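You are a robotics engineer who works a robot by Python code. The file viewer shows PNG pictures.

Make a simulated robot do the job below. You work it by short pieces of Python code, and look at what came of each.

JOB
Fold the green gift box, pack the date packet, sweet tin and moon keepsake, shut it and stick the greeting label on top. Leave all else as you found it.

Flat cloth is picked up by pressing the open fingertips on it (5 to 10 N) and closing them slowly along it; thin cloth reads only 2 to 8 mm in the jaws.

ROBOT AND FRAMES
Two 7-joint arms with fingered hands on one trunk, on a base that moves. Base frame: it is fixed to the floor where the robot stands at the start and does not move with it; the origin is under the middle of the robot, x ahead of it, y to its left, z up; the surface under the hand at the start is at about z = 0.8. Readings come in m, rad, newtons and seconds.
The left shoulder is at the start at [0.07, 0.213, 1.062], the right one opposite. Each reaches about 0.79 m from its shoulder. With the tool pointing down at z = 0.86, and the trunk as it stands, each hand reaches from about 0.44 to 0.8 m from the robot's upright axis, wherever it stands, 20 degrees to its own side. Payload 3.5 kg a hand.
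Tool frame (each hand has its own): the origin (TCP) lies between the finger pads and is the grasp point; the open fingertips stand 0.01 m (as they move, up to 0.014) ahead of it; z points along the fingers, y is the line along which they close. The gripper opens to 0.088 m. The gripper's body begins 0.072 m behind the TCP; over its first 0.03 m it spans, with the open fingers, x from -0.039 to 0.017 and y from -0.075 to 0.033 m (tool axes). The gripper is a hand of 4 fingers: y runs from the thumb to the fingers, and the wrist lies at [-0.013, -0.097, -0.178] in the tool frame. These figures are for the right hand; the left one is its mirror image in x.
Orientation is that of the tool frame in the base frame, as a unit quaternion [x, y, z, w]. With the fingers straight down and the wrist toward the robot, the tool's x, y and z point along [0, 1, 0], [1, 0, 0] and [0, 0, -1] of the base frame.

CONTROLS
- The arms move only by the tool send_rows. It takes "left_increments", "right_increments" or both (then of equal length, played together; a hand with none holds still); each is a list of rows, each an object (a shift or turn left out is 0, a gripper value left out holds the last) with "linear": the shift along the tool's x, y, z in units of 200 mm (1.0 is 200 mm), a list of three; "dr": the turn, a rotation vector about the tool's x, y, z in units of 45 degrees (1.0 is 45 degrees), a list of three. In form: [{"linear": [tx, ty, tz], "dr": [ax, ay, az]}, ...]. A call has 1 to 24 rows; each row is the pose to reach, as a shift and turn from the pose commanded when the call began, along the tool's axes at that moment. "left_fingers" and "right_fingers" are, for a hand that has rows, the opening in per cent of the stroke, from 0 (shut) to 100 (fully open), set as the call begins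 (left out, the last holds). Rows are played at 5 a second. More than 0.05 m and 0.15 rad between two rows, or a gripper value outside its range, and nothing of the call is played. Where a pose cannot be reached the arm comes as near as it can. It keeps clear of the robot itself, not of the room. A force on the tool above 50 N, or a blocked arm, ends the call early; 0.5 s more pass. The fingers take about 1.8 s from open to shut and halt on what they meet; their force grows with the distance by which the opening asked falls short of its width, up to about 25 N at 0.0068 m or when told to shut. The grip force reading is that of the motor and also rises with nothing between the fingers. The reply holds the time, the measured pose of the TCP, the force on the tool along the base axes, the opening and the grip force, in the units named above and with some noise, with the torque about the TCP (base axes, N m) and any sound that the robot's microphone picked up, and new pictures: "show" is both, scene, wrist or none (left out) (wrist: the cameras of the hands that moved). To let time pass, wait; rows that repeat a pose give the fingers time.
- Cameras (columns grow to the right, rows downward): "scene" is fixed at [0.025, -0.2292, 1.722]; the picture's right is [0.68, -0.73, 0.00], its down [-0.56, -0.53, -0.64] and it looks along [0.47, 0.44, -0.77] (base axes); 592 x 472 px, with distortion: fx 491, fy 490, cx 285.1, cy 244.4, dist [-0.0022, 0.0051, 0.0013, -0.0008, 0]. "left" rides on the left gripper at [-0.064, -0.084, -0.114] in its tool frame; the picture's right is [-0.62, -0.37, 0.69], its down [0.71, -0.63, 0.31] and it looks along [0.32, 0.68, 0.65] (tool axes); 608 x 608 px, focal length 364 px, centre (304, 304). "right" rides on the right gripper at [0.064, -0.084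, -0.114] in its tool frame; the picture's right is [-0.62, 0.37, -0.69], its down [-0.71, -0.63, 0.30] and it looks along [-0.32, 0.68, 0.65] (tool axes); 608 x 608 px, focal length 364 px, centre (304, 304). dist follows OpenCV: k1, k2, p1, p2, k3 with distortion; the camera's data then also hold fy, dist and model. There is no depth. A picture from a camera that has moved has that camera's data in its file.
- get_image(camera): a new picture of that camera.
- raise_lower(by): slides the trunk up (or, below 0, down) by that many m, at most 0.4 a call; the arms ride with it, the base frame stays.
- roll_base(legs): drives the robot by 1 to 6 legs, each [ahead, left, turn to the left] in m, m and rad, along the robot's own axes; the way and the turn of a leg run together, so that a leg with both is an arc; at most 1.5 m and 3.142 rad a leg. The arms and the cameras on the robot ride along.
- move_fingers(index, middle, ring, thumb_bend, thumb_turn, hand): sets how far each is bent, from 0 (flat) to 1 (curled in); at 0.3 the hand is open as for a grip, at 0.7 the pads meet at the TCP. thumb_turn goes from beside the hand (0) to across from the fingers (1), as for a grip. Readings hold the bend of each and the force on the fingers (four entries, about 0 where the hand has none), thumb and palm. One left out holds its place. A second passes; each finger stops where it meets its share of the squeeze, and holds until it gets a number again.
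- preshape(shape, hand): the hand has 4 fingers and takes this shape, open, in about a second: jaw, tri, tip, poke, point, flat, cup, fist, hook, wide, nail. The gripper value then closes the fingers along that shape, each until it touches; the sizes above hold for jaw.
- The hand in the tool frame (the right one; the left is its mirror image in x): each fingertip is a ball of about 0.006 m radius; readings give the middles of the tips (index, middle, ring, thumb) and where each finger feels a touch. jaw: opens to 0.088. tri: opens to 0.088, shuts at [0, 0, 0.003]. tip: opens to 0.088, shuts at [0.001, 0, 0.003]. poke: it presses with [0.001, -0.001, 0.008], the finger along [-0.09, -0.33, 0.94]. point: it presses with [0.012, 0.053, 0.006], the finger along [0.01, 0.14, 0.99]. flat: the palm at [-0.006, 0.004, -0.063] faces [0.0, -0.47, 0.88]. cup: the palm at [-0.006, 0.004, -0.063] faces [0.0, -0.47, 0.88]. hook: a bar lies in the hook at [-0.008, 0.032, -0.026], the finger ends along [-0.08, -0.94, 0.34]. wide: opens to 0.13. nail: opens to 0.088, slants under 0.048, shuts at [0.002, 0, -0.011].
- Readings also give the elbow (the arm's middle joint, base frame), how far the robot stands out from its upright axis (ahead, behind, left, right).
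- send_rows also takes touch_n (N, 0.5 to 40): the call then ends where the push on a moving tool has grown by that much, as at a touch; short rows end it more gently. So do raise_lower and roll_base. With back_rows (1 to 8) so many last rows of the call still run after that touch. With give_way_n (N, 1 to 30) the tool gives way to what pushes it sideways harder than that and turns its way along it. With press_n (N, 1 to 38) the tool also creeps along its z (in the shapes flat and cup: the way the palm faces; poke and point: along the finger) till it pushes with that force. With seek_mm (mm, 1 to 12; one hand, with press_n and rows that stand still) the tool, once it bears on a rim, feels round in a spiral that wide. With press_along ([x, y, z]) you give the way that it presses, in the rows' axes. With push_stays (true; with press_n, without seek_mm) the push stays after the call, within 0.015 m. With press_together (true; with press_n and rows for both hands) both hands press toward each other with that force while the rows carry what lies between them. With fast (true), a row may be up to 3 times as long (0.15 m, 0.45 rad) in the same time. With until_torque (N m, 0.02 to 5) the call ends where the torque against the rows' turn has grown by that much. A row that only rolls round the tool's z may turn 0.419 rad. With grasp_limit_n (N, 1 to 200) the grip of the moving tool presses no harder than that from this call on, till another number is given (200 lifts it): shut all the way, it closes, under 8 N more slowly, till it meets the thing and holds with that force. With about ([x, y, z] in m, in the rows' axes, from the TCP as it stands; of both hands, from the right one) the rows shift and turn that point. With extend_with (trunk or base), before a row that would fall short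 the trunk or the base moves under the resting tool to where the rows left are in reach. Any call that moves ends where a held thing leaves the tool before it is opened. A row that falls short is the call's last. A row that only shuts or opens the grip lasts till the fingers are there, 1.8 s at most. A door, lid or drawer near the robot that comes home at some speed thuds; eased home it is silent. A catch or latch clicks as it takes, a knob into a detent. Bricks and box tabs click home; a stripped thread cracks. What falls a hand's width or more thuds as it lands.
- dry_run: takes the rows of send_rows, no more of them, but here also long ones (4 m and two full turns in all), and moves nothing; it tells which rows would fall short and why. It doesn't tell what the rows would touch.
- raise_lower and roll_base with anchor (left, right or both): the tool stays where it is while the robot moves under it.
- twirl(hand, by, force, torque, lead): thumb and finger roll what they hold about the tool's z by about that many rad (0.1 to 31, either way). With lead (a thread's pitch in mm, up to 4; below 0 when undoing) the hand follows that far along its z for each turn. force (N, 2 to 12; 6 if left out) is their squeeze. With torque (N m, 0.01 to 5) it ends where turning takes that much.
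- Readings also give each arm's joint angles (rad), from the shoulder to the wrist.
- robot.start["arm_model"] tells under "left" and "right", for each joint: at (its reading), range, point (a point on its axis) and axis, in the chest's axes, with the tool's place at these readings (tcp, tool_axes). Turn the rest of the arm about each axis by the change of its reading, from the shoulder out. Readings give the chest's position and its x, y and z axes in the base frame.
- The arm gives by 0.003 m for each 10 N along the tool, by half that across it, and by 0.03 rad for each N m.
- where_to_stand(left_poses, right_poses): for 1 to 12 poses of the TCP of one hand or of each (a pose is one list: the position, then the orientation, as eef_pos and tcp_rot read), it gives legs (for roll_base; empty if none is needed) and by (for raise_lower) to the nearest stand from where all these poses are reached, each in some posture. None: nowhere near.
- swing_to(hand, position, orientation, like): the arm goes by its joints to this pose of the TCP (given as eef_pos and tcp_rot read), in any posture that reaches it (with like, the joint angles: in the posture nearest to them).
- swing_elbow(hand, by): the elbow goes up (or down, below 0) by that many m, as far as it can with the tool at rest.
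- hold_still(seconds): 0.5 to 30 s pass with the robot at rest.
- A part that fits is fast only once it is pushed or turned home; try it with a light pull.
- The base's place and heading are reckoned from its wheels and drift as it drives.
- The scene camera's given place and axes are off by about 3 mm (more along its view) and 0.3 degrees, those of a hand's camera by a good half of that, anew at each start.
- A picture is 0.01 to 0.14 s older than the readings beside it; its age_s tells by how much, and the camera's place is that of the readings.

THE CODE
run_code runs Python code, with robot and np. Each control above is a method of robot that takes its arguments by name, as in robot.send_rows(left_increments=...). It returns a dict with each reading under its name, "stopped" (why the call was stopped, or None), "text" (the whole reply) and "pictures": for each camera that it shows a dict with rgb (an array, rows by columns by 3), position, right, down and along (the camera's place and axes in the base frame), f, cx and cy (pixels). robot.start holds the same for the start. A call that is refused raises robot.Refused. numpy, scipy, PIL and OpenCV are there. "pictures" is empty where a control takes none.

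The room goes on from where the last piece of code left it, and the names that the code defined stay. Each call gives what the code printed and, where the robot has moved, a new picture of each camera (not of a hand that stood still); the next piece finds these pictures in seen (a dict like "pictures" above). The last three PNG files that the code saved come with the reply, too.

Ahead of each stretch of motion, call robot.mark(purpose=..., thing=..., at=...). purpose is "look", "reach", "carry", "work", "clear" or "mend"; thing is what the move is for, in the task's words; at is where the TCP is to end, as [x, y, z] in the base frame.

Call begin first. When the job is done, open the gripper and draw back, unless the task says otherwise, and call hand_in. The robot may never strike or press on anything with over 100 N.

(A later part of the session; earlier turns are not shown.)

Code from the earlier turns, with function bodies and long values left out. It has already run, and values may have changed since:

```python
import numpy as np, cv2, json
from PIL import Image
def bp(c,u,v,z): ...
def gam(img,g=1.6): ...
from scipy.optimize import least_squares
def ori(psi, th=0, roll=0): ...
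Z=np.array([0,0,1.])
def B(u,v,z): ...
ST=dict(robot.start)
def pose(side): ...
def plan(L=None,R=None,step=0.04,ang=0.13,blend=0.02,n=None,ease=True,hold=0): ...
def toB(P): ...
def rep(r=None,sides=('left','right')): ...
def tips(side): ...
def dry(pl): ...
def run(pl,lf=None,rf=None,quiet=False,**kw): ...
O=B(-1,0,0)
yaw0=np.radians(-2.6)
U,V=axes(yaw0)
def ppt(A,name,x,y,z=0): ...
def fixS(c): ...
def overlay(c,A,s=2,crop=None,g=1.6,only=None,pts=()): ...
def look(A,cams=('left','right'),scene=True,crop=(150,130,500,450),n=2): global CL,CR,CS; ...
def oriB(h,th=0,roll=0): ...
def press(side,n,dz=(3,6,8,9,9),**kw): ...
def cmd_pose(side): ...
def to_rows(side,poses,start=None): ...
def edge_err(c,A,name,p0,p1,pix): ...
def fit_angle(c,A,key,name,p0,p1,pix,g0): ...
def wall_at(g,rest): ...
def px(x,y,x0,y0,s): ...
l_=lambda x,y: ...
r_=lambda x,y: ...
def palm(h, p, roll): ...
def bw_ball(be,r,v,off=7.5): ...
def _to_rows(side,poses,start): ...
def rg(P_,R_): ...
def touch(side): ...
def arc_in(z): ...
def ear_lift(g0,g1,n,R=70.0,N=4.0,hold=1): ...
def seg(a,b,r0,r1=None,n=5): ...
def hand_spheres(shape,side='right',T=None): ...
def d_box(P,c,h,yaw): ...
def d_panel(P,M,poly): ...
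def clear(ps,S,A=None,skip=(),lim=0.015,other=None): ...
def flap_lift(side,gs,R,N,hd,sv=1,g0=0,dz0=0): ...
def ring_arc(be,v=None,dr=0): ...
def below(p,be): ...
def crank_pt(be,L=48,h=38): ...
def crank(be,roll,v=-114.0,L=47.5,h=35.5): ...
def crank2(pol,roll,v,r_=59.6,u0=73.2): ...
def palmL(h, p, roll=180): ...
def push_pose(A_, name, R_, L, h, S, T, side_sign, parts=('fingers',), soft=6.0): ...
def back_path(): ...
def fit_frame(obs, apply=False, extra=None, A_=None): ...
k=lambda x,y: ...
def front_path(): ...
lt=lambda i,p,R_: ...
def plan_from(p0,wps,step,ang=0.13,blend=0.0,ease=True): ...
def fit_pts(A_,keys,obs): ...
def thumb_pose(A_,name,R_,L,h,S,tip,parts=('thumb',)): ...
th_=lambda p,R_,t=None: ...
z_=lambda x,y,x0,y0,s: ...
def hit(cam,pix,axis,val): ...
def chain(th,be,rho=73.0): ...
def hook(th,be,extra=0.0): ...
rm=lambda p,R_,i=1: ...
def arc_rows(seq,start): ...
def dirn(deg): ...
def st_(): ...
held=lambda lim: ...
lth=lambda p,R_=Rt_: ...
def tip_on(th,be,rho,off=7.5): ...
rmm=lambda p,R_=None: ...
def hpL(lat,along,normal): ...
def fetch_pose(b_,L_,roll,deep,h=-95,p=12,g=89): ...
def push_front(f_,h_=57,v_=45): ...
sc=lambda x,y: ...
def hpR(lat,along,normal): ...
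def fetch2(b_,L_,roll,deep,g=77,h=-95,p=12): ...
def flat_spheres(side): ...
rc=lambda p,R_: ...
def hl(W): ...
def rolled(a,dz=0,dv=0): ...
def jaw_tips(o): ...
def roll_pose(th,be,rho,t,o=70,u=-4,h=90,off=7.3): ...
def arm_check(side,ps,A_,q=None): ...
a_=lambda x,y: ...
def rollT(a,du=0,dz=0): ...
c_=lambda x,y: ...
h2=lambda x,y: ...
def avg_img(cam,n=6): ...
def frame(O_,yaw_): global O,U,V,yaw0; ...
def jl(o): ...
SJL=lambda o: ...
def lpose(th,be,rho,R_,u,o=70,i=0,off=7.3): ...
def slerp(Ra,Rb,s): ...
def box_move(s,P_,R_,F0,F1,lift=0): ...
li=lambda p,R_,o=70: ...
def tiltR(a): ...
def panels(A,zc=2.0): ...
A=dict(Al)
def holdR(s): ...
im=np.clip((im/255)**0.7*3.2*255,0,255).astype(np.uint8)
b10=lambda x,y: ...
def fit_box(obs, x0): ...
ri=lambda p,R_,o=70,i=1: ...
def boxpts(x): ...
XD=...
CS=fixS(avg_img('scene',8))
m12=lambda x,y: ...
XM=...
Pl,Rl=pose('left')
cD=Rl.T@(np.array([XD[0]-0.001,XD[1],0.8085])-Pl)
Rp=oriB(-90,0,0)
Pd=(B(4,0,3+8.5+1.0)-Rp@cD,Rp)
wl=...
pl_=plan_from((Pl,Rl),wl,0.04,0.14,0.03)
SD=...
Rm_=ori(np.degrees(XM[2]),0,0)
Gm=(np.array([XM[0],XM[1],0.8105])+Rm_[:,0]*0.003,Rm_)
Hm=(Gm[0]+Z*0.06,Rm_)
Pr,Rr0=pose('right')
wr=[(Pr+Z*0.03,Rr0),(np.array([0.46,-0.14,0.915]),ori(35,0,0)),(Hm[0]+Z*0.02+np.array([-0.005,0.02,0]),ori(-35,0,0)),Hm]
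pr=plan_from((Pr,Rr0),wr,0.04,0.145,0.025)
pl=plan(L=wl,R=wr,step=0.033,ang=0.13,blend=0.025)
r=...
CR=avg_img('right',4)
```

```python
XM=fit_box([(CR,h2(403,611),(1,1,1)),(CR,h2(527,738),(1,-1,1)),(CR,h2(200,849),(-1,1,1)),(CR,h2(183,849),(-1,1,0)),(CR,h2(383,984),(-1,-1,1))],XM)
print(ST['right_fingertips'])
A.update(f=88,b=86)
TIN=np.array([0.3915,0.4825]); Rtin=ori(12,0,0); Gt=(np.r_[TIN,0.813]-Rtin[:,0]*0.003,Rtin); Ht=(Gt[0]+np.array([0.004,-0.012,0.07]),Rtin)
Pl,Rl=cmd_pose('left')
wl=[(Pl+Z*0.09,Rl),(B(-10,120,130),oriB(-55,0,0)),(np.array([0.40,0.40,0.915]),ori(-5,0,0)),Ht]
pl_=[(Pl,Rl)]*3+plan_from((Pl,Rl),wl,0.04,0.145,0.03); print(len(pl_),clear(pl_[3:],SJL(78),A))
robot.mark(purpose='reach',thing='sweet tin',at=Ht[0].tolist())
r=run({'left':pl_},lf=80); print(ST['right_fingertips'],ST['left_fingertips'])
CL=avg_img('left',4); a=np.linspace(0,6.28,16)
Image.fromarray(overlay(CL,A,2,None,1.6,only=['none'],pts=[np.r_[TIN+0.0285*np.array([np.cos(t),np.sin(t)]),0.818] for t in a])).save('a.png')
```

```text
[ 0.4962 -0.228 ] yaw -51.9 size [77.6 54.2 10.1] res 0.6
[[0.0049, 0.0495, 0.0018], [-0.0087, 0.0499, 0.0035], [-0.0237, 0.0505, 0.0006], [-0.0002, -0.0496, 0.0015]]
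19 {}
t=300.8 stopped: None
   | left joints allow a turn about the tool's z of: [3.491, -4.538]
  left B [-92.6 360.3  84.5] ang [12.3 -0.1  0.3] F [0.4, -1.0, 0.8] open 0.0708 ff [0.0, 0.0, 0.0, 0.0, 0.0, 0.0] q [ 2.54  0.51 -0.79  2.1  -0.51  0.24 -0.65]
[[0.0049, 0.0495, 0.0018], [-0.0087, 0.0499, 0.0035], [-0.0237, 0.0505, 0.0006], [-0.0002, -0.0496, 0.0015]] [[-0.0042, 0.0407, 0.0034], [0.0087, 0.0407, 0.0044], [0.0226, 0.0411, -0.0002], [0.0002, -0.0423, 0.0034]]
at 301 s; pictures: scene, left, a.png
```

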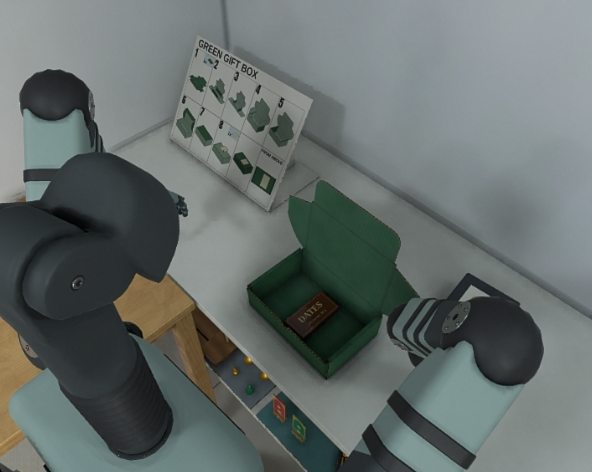

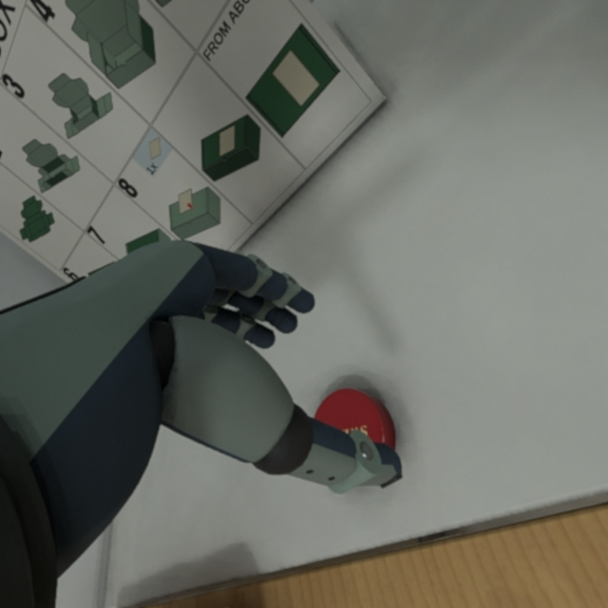

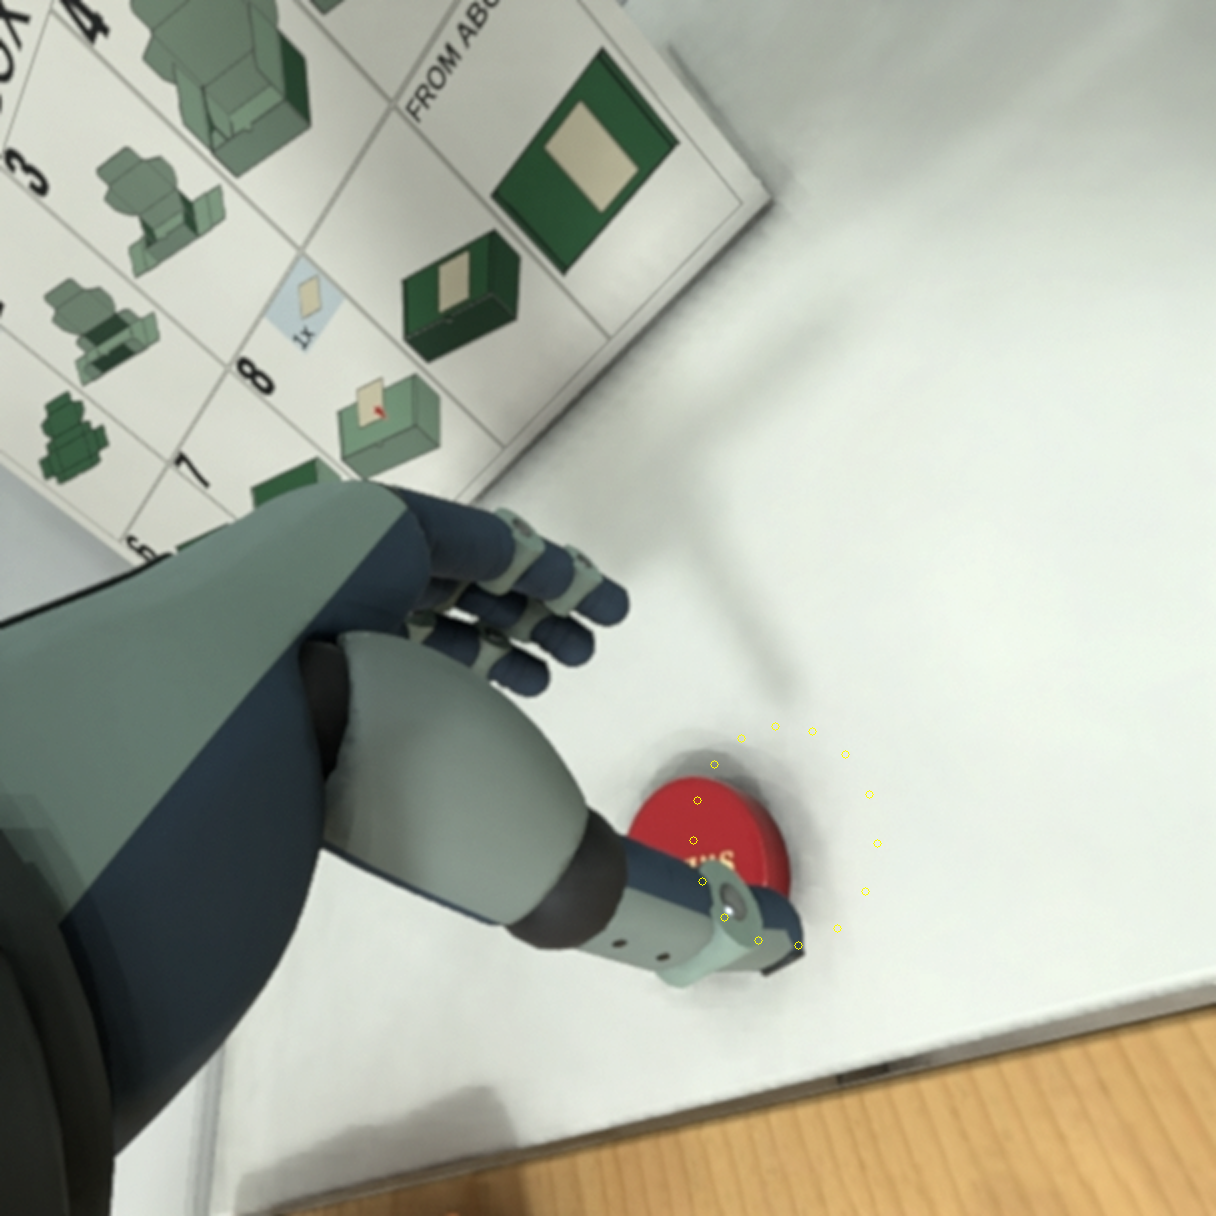

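```python
for z in (0.815,0.82):
    rim=np.array([bp(CL,*h2(*p),z) for p in ((627,835),(655,793),(695,777),(735,792),(760,830),(768,875))])[:,:2]
    s=least_squares(lambda x:np.linalg.norm(rim-x[:2],axis=1)-x[2],[0.39,0.49,0.028]); print(z,np.round(s.x,4),np.round(s.fun*1000,1))
print('card corner',bp(CL,*h2(773,201),0.801),bp(CS,*sc(360,243),0.801), 'table edge',bp(CL,*h2(1200,975),0.8),bp(CL,*h2(300,1165),0.8))
print('bottom rim',[np.round(bp(CL,*h2(*p),0.8),4) for p in ((790,880),(778,830))])
CS=fixS(avg_img('scene',6)); Image.fromarray(cv2.resize(gam(CS['rgb'],1.6),None,fx=2,fy=2,interpolation=cv2.INTER_CUBIC)).save('b.png')
print(r['text'][:900])
```

```text
0.815 [0.3942 0.5165 0.0277] [ 0.2 -0.2 -0.1  0.2  0.  -0.1]
0.82 [0.3924 0.513  0.0269] [ 0.2 -0.2 -0.1  0.2  0.  -0.1]
card corner [0.6283 0.3856 0.801 ] [0.6328 0.3902 0.801 ] table edge [0.3334 0.4156 0.8   ] [0.3661 0.7853 0.8   ]
bottom rim [array([0.3832, 0.4937, 0.8   ]), array([0.3974, 0.4914, 0.8   ])]
t: 300.8
left_eef_pos: [0.397, 0.4676, 0.8845]
left_tcp_rot: [0.627, 0.779, 0.001, -0.002]
left_force: [0.4, -1.0, 0.8]
left_ft_torque: [-0.01, 0.01, -0.01]
left_opening: 0.0708
left_gripper_force: 0.0
left_shape: jaw
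left_bend: [0.38, 0.38, 0.38, 0.37, 0.98]
left_finger forces: [0.0, 0.0, 0.0, 0.0, 0.0, 0.0]
left_fingertips: [[-0.0042, 0.0407, 0.0034], [0.0087, 0.0407, 0.0044], [0.0226, 0.0411, -0.0002], [0.0002, -0.0423, 0.0034]]
left_joint angles: [2.536, 0.51, -0.791, 2.096, -0.513, 0.244, -0.648]
left_elbow: [0.2275, 0.3766, 1.3293]
right_eef_pos: [0.4936, -0.232, 0.8708]
right_tcp_rot: [0.946, 0.323, -0.011, 0.011]
right_force: [0.1, -0.4, -0.1]
right_ft_torque: [0.03, 0.04, 0.01]
right_opening: 0.0817
right_gripper_force: 0.0
right_shape: jaw
right_bend: [0.31, 0.3, 0.3, 0.33, 0.97]
right_finger forces: [0.0, 0.0, 0.0, 0.0, 0.0, 0.1]
right_fingertips: [[0.0049, 0.0495, 0.0018], [-
at 303 s; pictures: b.png
```

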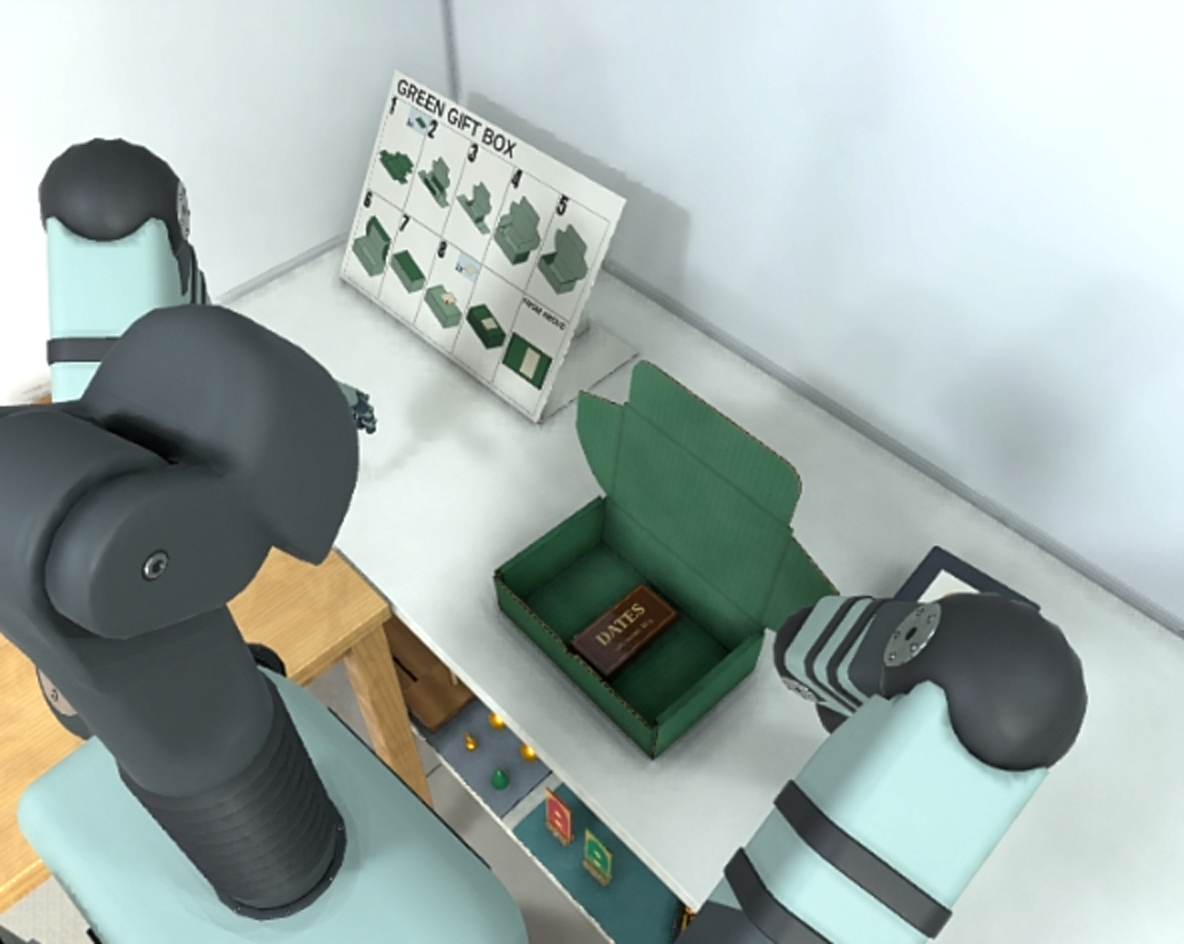

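```python
TIN=np.array([0.3938,0.5158]); Gt=(np.r_[TIN,0.812]-Rtin[:,0]*0.003,Rtin)
Rm_=ori(np.degrees(XM[2]),0,0); Gm=(np.array([XM[0],XM[1],0.811])+Rm_[:,0]*0.003,Rm_)
pl=plan(L=[(Gt[0]+Z*0.04,Rtin),Gt],R=[(Gm[0]+Z*0.04,Rm_),Gm],step=0.014,ang=0.1,blend=0.008,hold=1)
robot.mark(purpose='reach',thing='sweet tin and moon keepsake',at=Gt[0].tolist())
r=run(pl,lf=88); print(np.round(tips('left'),4),np.round(tips('right'),4))
ok=not r['stopped'] and max(ST['left_finger forces'])<1.5 and max(ST['right_finger forces'])<1.5
if ok:
    r=run({'left':[Gt]*6,'right':[Gm]*6},lf=0,rf=0,grasp_limit_n=10); print(ST['left_fingertips'],ST['left_gripper_force'],ST['right_fingertips'],ST['right_gripper_force'])
```

```text
t=305.3 stopped: None
   | left joints allow a turn about the tool's z of: [3.316, -4.538]
   | right joints allow a turn about the tool's z of: [2.967, -4.712]
  left B [-99.2 404.2  10.8] ang [11.8  0.1 -0.3] F [0.2, -0.2, -0.3] open 0.0787 ff [0.0, 0.0, 0.0, 0.0, 0.1, 0.0] q [ 2.31  0.75 -0.7   1.85 -0.56  0.24 -0.74]
  right B [  62.4 -323.    12. ] ang [-51.8   0.3  -0.2] F [-0.5, -0.2, 0.2] open 0.0817 ff [0.0, 0.0, 0.0, 0.0, 0.1, 0.1] q [2.02 0.04 0.42 1.84 0.94 0.17 0.96]
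[[0.4385 0.5156 0.8079]
 [0.436  0.5299 0.8072]
 [0.4323 0.5438 0.811 ]
 [0.3489 0.5028 0.808 ]] [[ 0.5337 -0.2615  0.8104]
 [ 0.5233 -0.2702  0.8088]
 [ 0.5119 -0.28    0.8117]
 [ 0.4685 -0.1867  0.8103]]
t=307.0 stopped: None
   | left joints allow a turn about the tool's z of: [3.316, -4.538]
   | right joints allow a turn about the tool's z of: [2.967, -4.887]
  left B [-99.5 406.8  12.9] ang [11.7 -0.3  0. ] F [0.0, 0.0, 0.1] open 0.0515 ff [2.0, 1.1, 0.5, 0.1, 3.7, 0.0] q [ 2.32  0.74 -0.7   1.85 -0.55  0.24 -0.73]
  right B [  60.4 -323.    10.6] ang [-51.8  -0.3   0.1] F [-0.5, 0.0, 0.0] open 0.0737 ff [6.7, 2.5, 2.3, 0.0, 11.4, 0.0] q [2.03 0.05 0.42 1.85 0.93 0.18 0.96]
[[-0.0051, 0.0281, 0.0022], [0.0097, 0.0298, 0.0041], [0.023, 0.0252, 0.0004], [-0.0002, -0.0353, 0.0033]] 9.7 [[0.0049, 0.043, 0.0032], [-0.01, 0.0442, 0.0034], [-0.0238, 0.0425, 0.0002], [0.0005, -0.0458, 0.0027]] 10.4
at 307 s; pictures: scene, right, left
```

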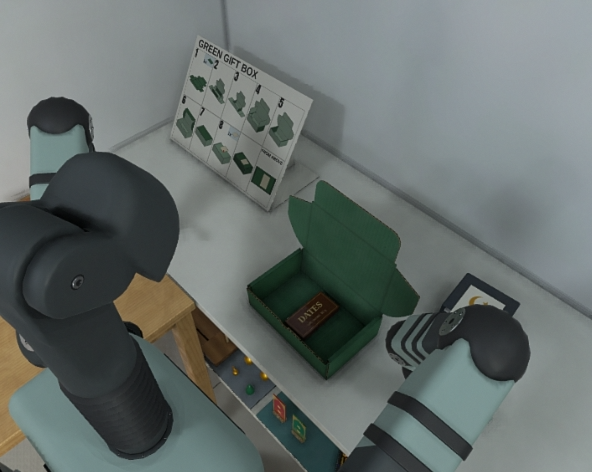

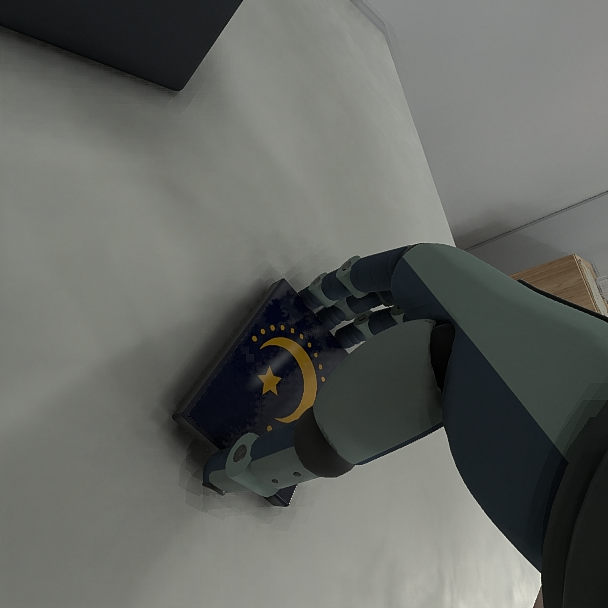

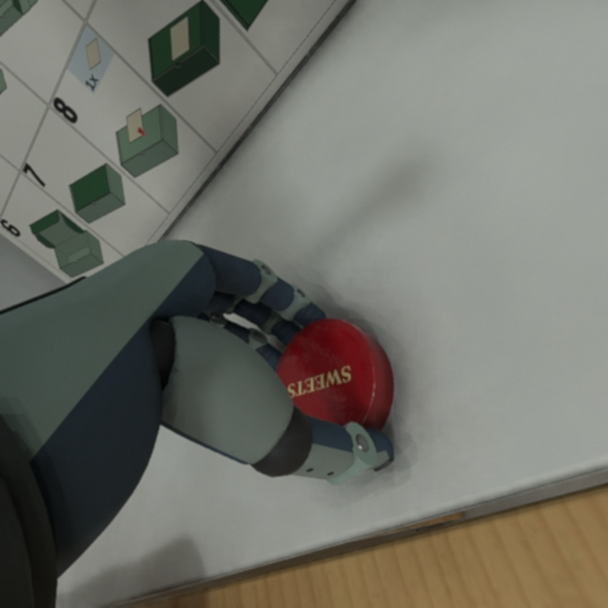

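```python
CS=fixS(avg_img('scene',6))
print([hit(CS,h2(*p),2,20).tolist() for p in ((642,585),(679,612),(612,672),(570,642))])
Image.fromarray(overlay(CS,A,5,(235,230,400,390),2.0,only=['f','tl','tr','b'])).save('a.png')
Pl,Rl=pose('left'); Pr,Rr0=pose('right')
cT=np.array([0.0035,-0.003,0.0045]); cM=np.array([-0.003,-0.001,0.0055])
R0=oriB(0,0,0)
Pt=(B(4,65,3+7.5)-R0@cT,R0); Pmo=(B(2,-63,3+5)-R0@cM,R0); print(np.round(toB(Pt[0]),1),np.round(toB(Pmo[0]),1))
def blob(c,hx,hy,hz): 
    p=np.array([c+np.array([x,y,z]) for x in (-hx,0,hx) for y in (-hy,0,hy) for z in (-hz,hz)]); return (p,np.full(len(p),0.0005))
SLt={**SJL(62),'tin':blob(cT,.026,.026,.008)}; SRm={**hand_spheres('jaw','right',jaw_tips(92)),'moon':blob(cM,.028,.039,.005)}
wl=[(Pl+Z*0.06,Rl),(np.array([0.43,0.36,0.925]),ori(3,0,0)),(Pt[0]+Z*0.11+V*0.03,R0),(Pt[0]+Z*0.085,R0),(Pt[0]+Z*0.010,R0)]
Wait=(B(0,-190,120),oriB(-10,0,0)); wr=[(Pr+Z*0.05,Rr0),Wait]
pl=plan(L=wl,R=wr,step=0.033,ang=0.13,blend=0.025); print(len(pl['left']),dry(pl)[:60])
print(clear(pl['left'][2:],SLt,A,lim=0.014,other=(SRm,pl['right'][2:])),clear(pl['right'][2:],SRm,A,lim=0.02),clear([Pmo],SRm,A,lim=0.02))
```

```text
[[55.1, 24.6, 20.0], [59.5, -27.3, 20.0], [-44.7, -30.7, 20.0], [-52.4, 25.0, 20.0]]
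[ 7.  61.5 15. ] [  3.  -60.   13.5]
17 every row is in reach
left fingertips at the last pose, as n
{'fingers/base': (14, 14), 'tin/base': (10, 14)} {} {'body/ebr': (17, 0), 'body/sr': (19, 0), 'body/tr': (13, 0), 'body/ir': (13, 0), 'fingers/base': (2, 0), 'fingers/b': (17, 0), 'fingers/ebr': (19, 0), 'fingers/tr': (17, 0), 'fingers/ir': (17, 0), 'thumb/base': (3, 0), 'moon/base': (1, 0), 'moon/ir': (20, 0)}
at 307 s; pictures: scene, a.png
```

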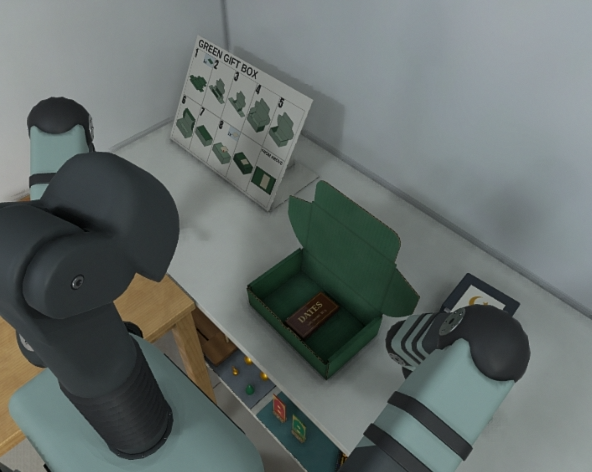

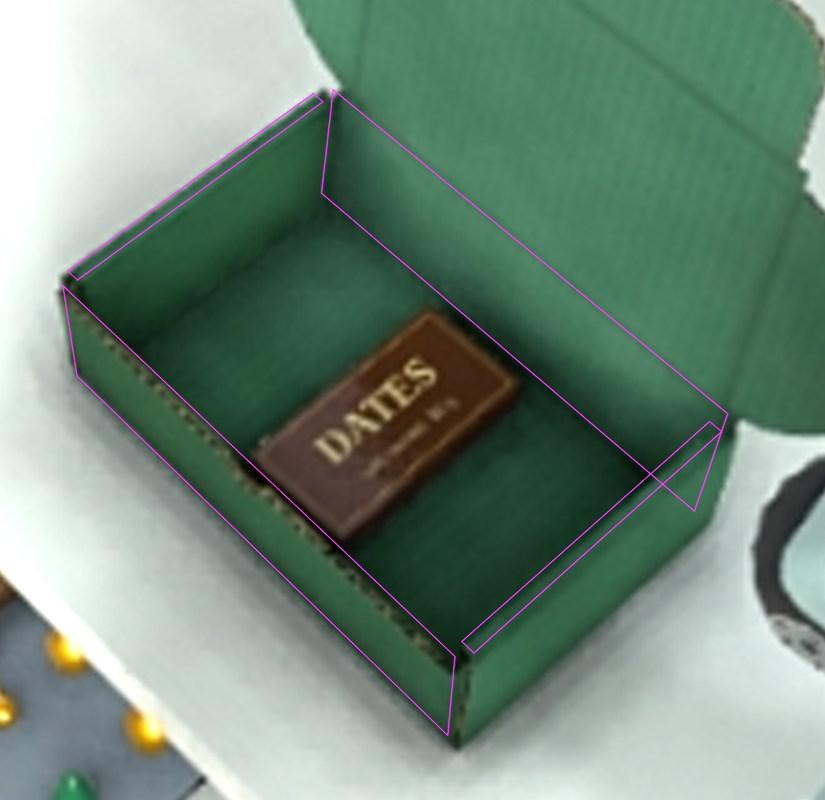

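```python
import inspect
print(A, O, np.degrees(yaw0))
print(Pt, Pmo, Wait)
print({k:(v if not isinstance(v,list) else len(v)) for k,v in pl.items()} if isinstance(pl,dict) else type(pl))
look(A)
```

```text
{'f': 88, 'efl': 90, 'efr': np.float64(88.51321227285892), 'b': 86, 'lid': 1, 'ebl': 90, 'ebr': np.float64(90.33170772957531), 'sr': 90, 'tr': 90, 'ir': 90, 'sl': 90, 'tl': 90, 'il': 90} [0.4618 0.1012 0.8   ] -4.3870718932904955
(array([0.4735, 0.162 , 0.815 ]), array([[ 0.0765,  0.9971,  0.    ],
       [ 0.9971, -0.0765,  0.    ],
       [ 0.    ,  0.    , -1.    ]])) (array([0.4602, 0.0412, 0.8135]), array([[ 0.0765,  0.9971,  0.    ],
       [ 0.9971, -0.0765,  0.    ],
       [ 0.    ,  0.    , -1.    ]])) (array([ 0.4473, -0.0882,  0.92  ]), array([[ 0.2485,  0.9686,  0.    ],
       [ 0.9686, -0.2485,  0.    ],
       [ 0.    ,  0.    , -1.    ]]))
{'left': 17, 'right': 17}
at 307 s; pictures: a.png, b.png, c.png
```

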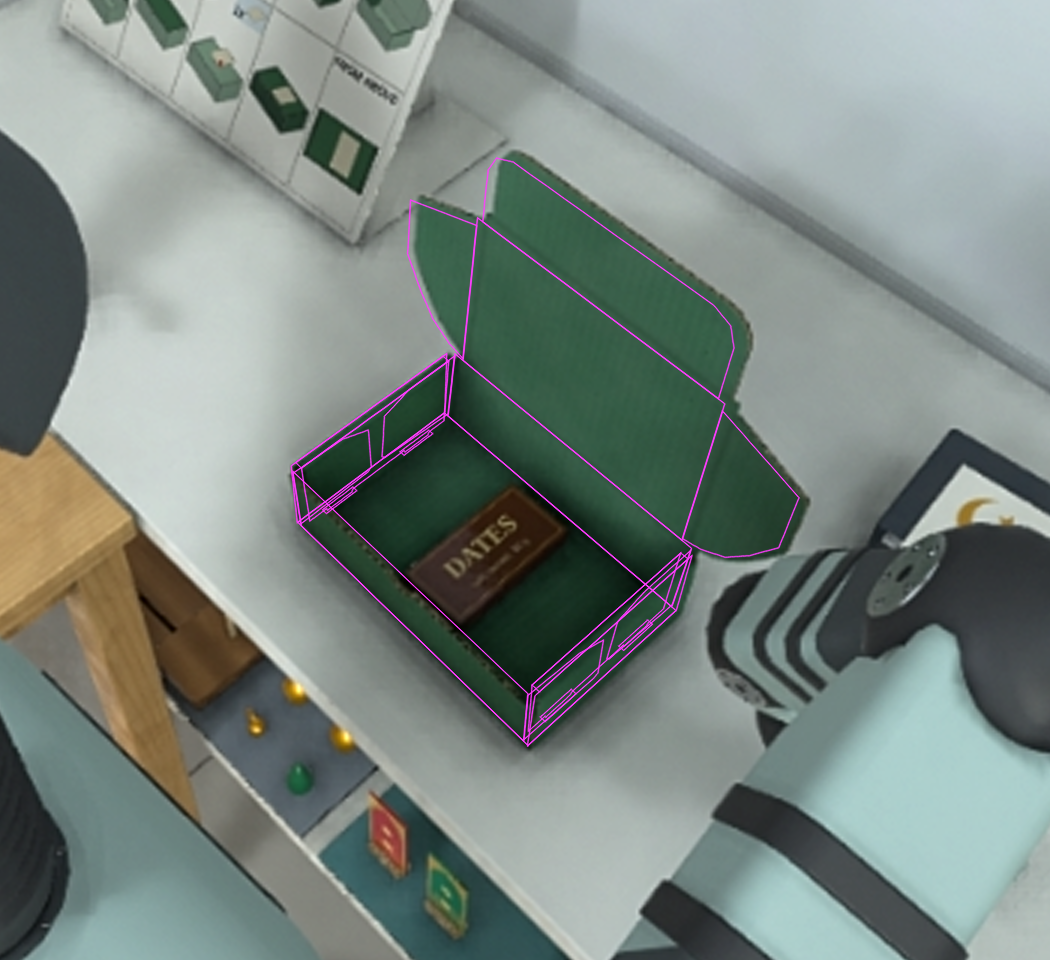

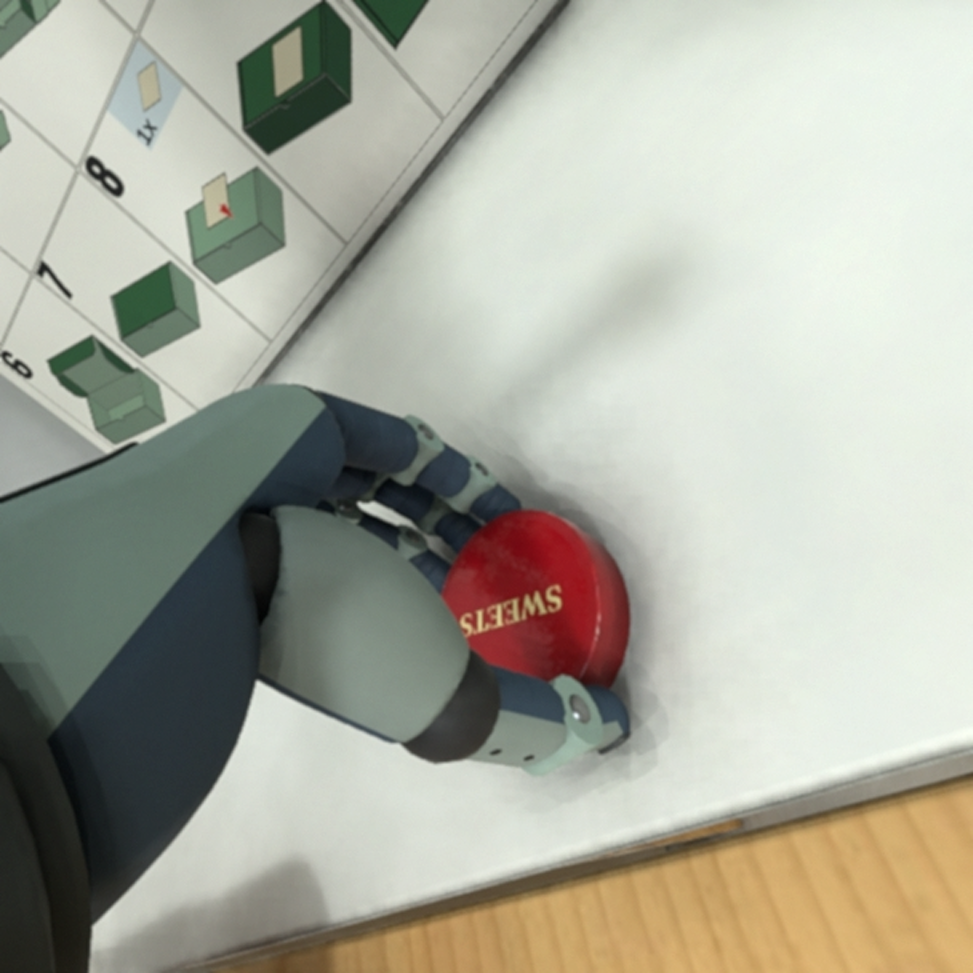

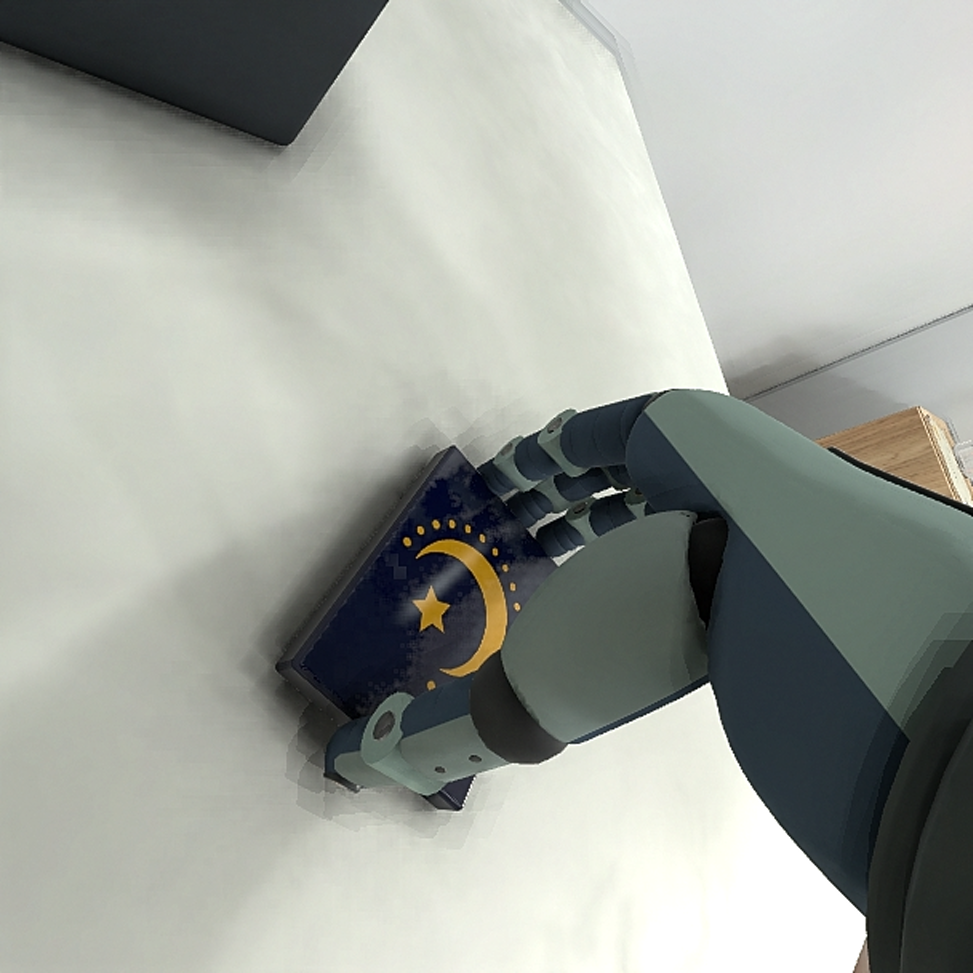

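```python
for s in ('left','right'):
    print(s)
    for p,R in pl[s]:
        print(np.round(toB(p),0), np.round(np.degrees(np.arctan2(R[1,1],R[0,1])),0), np.round(R[2,2],2))
rep()
```

```text
left
[-100.  407.   30.] 12.0 -1.0
[-99. 405.  61.] 12.0 -1.0
[-92. 383.  81.] 10.0 -1.0
[-83. 354.  91.] 9.0 -1.0
[-74. 326. 101.] 7.0 -1.0
[-65. 297. 111.] 5.0 -1.0
[-56. 269. 120.] 4.0 -1.0
[-46. 240. 125.] 2.0 -1.0
[-35. 210. 125.] 1.0 -1.0
[-25. 180. 125.] -0.0 -1.0
[-14. 151. 125.] -2.0 -1.0
[ -4. 121. 125.] -3.0 -1.0
[  5.  92. 121.] -4.0 -1.0
[  7.  68. 101.] -4.0 -1.0
[ 7. 62. 71.] -4.0 -1.0
[ 7. 62. 39.] -4.0 -1.0
[ 7. 62. 25.] -4.0 -1.0
right
[  60. -323.   18.] -52.0 -1.0
[  60. -323.   31.] -52.0 -1.0
[  60. -322.   44.] -52.0 -1.0
[  58. -318.   56.] -50.0 -1.0
[  54. -310.   65.] -48.0 -1.0
[  50. -300.   71.] -45.0 -1.0
[  45. -289.   76.] -42.0 -1.0
[  40. -279.   80.] -39.0 -1.0
[  35. -268.   85.] -36.0 -1.0
[  31. -258.   90.] -33.0 -1.0
[  26. -247.   94.] -30.0 -1.0
[  21. -237.   99.] -28.0 -1.0
[  16. -226.  104.] -25.0 -1.0
[  12. -216.  109.] -22.0 -1.0
[   7. -205.  113.] -19.0 -1.0
[   2. -195.  118.] -16.0 -1.0
[  -0. -190.  120.] -14.0 -1.0
  left B [-99.5 406.8  12.9] ang [11.7 -0.3  0. ] F [0.0, 0.0, 0.1] open 0.0515 ff [2.0, 1.1, 0.5, 0.1, 3.7, 0.0] q [ 2.32  0.74 -0.7   1.85 -0.55  0.24 -0.73]
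  right B [  60.4 -323.    10.6] ang [-51.8  -0.3   0.1] F [-0.5, 0.0, 0.0] open 0.0737 ff [6.7, 2.5, 2.3, 0.0, 11.4, 0.0] q [2.03 0.05 0.42 1.85 0.93 0.18 0.96]
at 307 s; pictures: none, as the robot has not moved
```

```python
robot.mark(purpose="carry", thing="sweet tin", at=[float(x) for x in Pt[0]])
r=run(pl)
print(r['stopped'])
look(A)
```

```text
t=310.9 stopped: None
   | left joints allow a turn about the tool's z of: [3.665, -0.349]
   | right joints allow a turn about the tool's z of: [1.571, -3.665]
  left B [ 9.1 60.8 23.3] ang [-4.1  0.4 -0.1] F [0.6, 0.5, -1.0] open 0.047 ff [4.6, 3.2, 1.7, 0.0, 9.0, 0.0] q [ 2.22 -0.17  0.01  2.13 -0.04  0.57  0.1 ]
  right B [   2.1 -190.5  119.5] ang [-14.5   0.    0. ] F [-0.7, -0.4, -0.2] open 0.0744 ff [5.7, 2.1, 2.1, 0.1, 10.0, 0.0] q [ 2.42 -0.04  0.71  2.2   0.86  0.21  0.68]
None
at 311 s; pictures: scene, right, left, a.png, b.png, c.png
```

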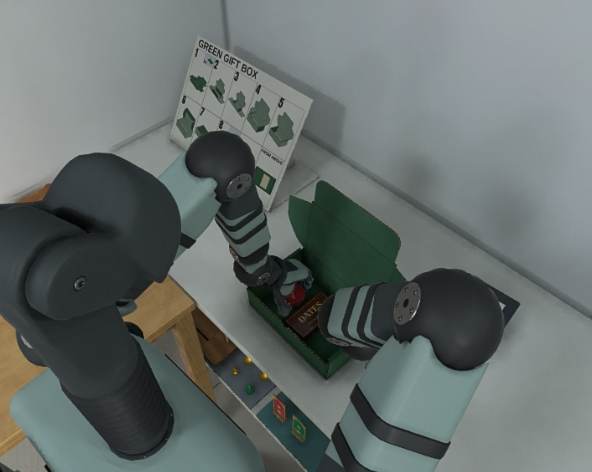

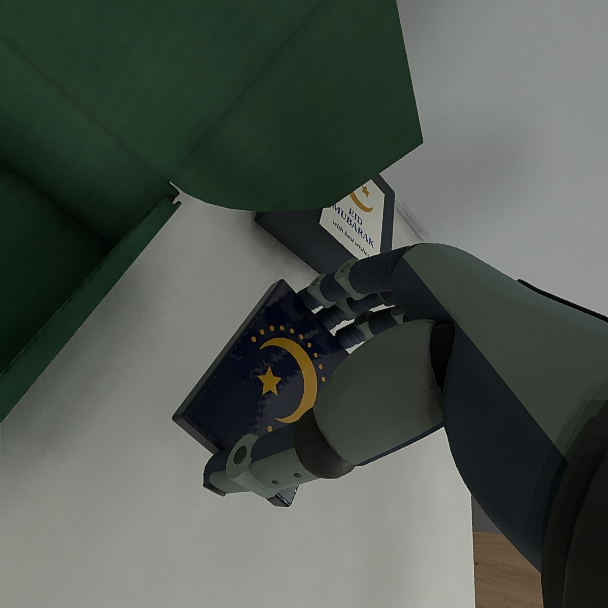

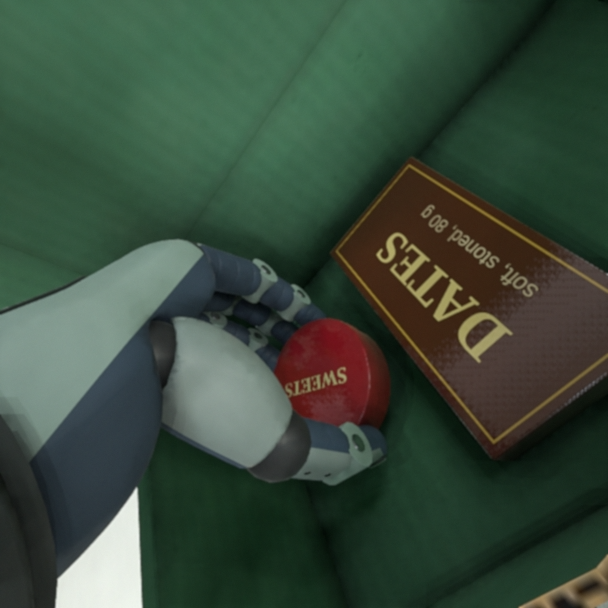

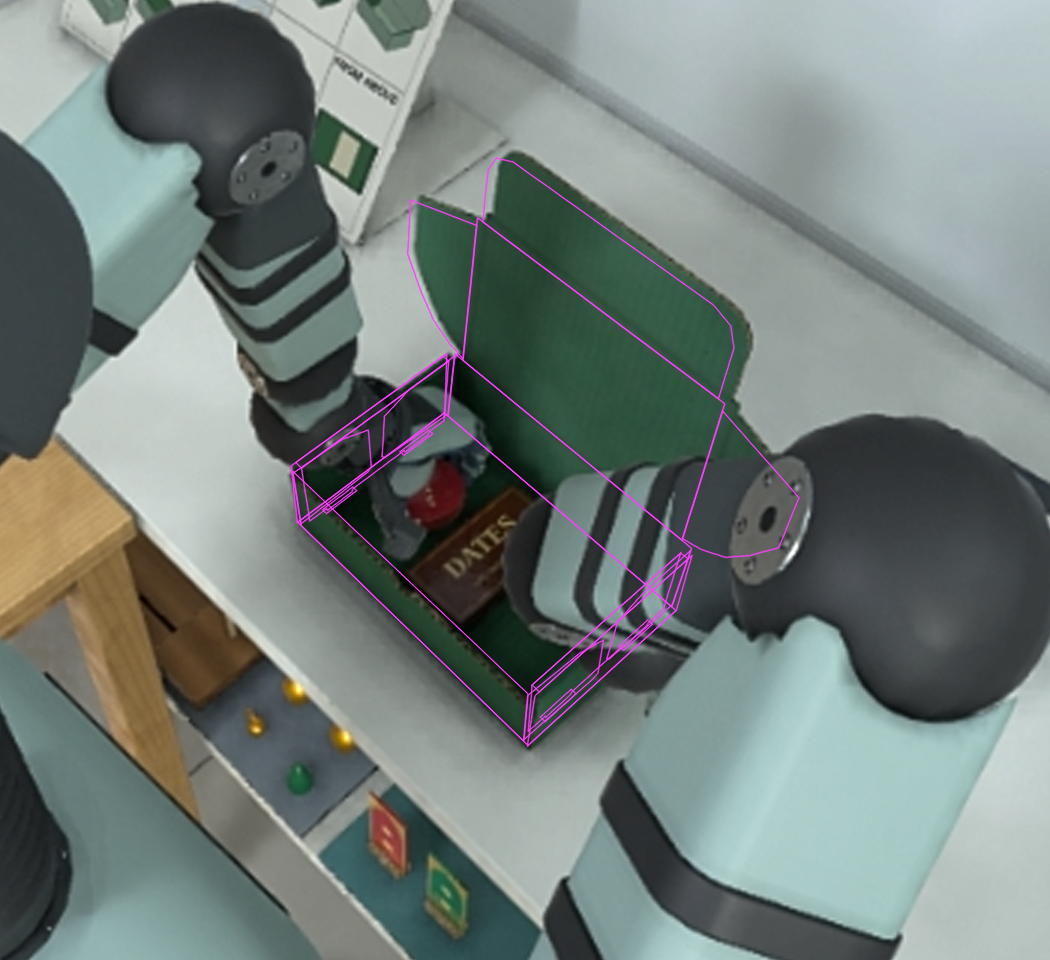

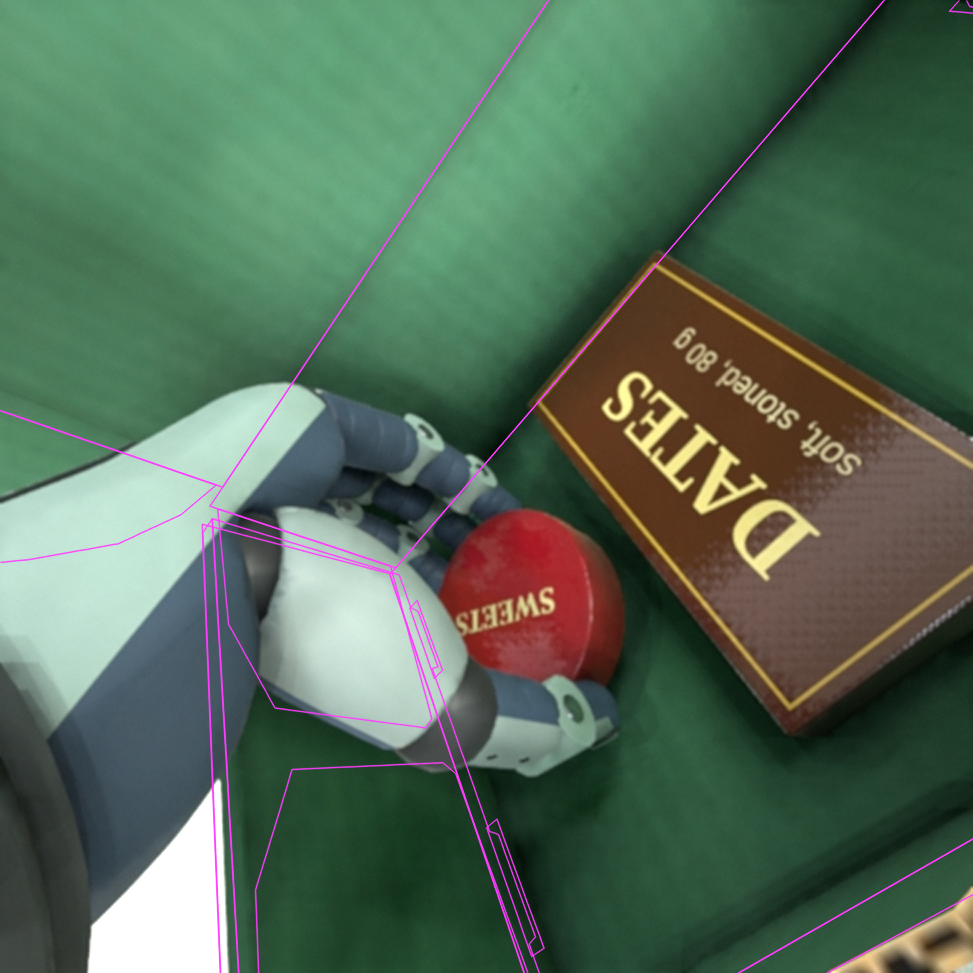

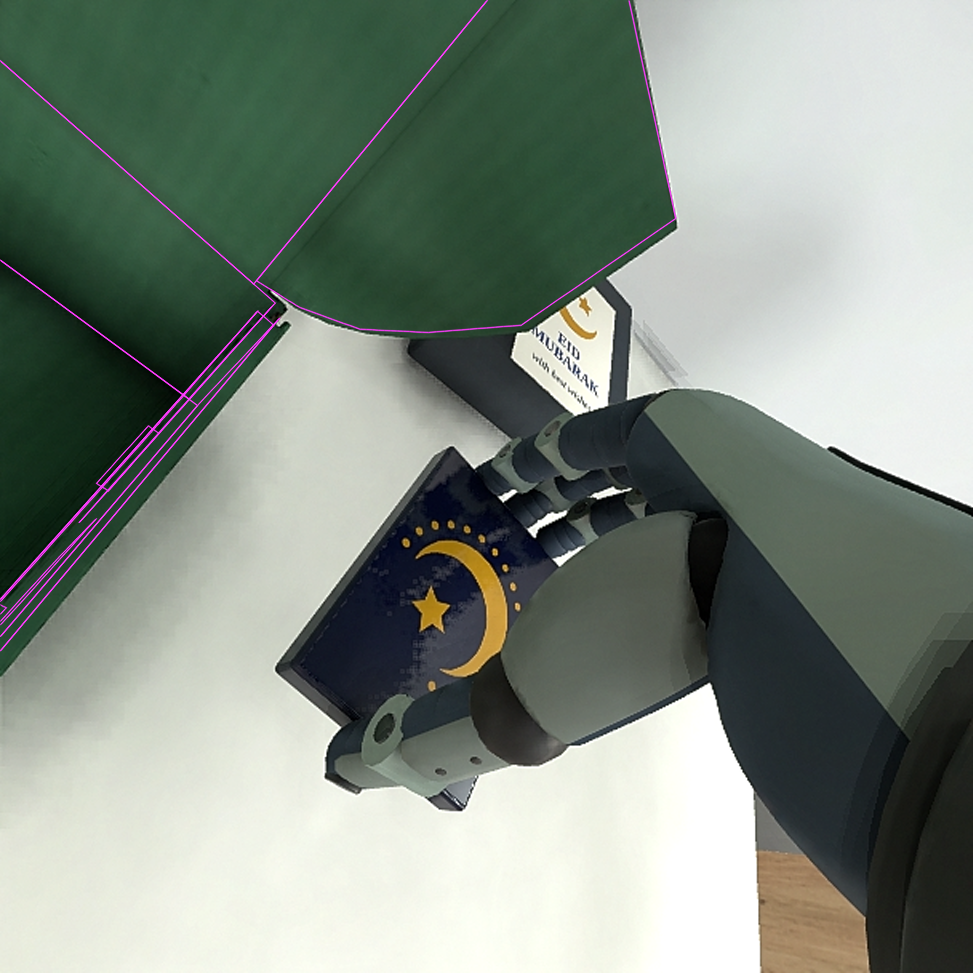

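```python
p0,R0_=cmd_pose('left') if False else pose('left')
tgt=(B(7,61.5,12.5),Pt[1])
pl=plan(L=[tgt],step=0.005,blend=0)
print(len(pl['left']))
r=run(pl,touch_n=3)
```

```text
4
t=311.9 stopped: None
   | left joints allow a turn about the tool's z of: [3.665, -0.524]
  left B [ 8.  60.1 14.7] ang [-4.5 -0.   0.2] F [0.0, 0.0, 0.9] open 0.047 ff [4.7, 3.0, 2.0, 0.0, 9.2, 0.0] q [ 2.19 -0.17  0.    2.11 -0.04  0.58  0.08]
at 312 s; pictures: scene, left
```

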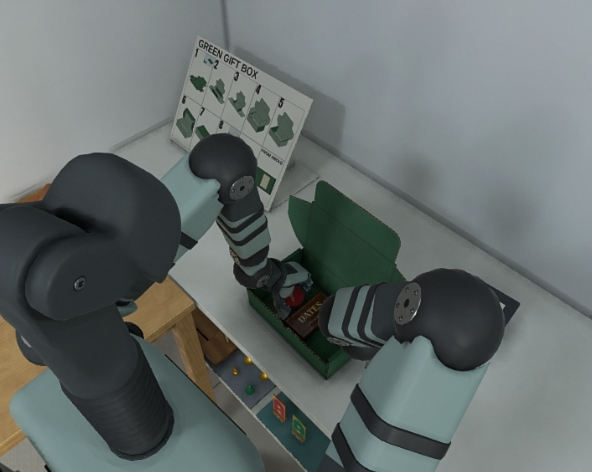

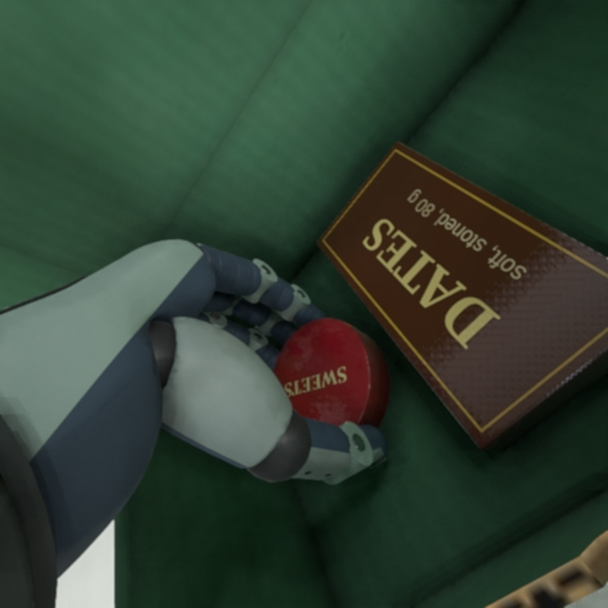

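```python
import time
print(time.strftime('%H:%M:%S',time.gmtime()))
np.set_printoptions(suppress=True,linewidth=150)
print(jaw_tips(55) if True else 0)
S=hand_spheres('jaw','left',None)
print(np.round(np.array([list(c)+[r_] for c,r_ in S] if isinstance(S,list) else S)*1000,0))
print(tips('left'))
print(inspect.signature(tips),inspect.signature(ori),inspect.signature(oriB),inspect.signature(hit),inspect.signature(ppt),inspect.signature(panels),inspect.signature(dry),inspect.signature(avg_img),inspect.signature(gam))
from PIL import Image
im=Image.fromarray(gam(CR['rgb'],2.0) if True else CR['rgb'])
im.crop((130,140,250,260)).resize((960,960),Image.BICUBIC).save('a.png')
```

```text
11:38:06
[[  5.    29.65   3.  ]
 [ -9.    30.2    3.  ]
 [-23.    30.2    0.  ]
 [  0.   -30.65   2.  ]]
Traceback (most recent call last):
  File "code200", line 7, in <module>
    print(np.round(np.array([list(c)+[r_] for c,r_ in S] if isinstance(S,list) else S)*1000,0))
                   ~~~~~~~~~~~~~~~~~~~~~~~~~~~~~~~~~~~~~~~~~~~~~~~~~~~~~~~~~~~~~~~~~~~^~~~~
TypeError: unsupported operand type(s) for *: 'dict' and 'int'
at 312 s; pictures: none, as the robot has not moved
```

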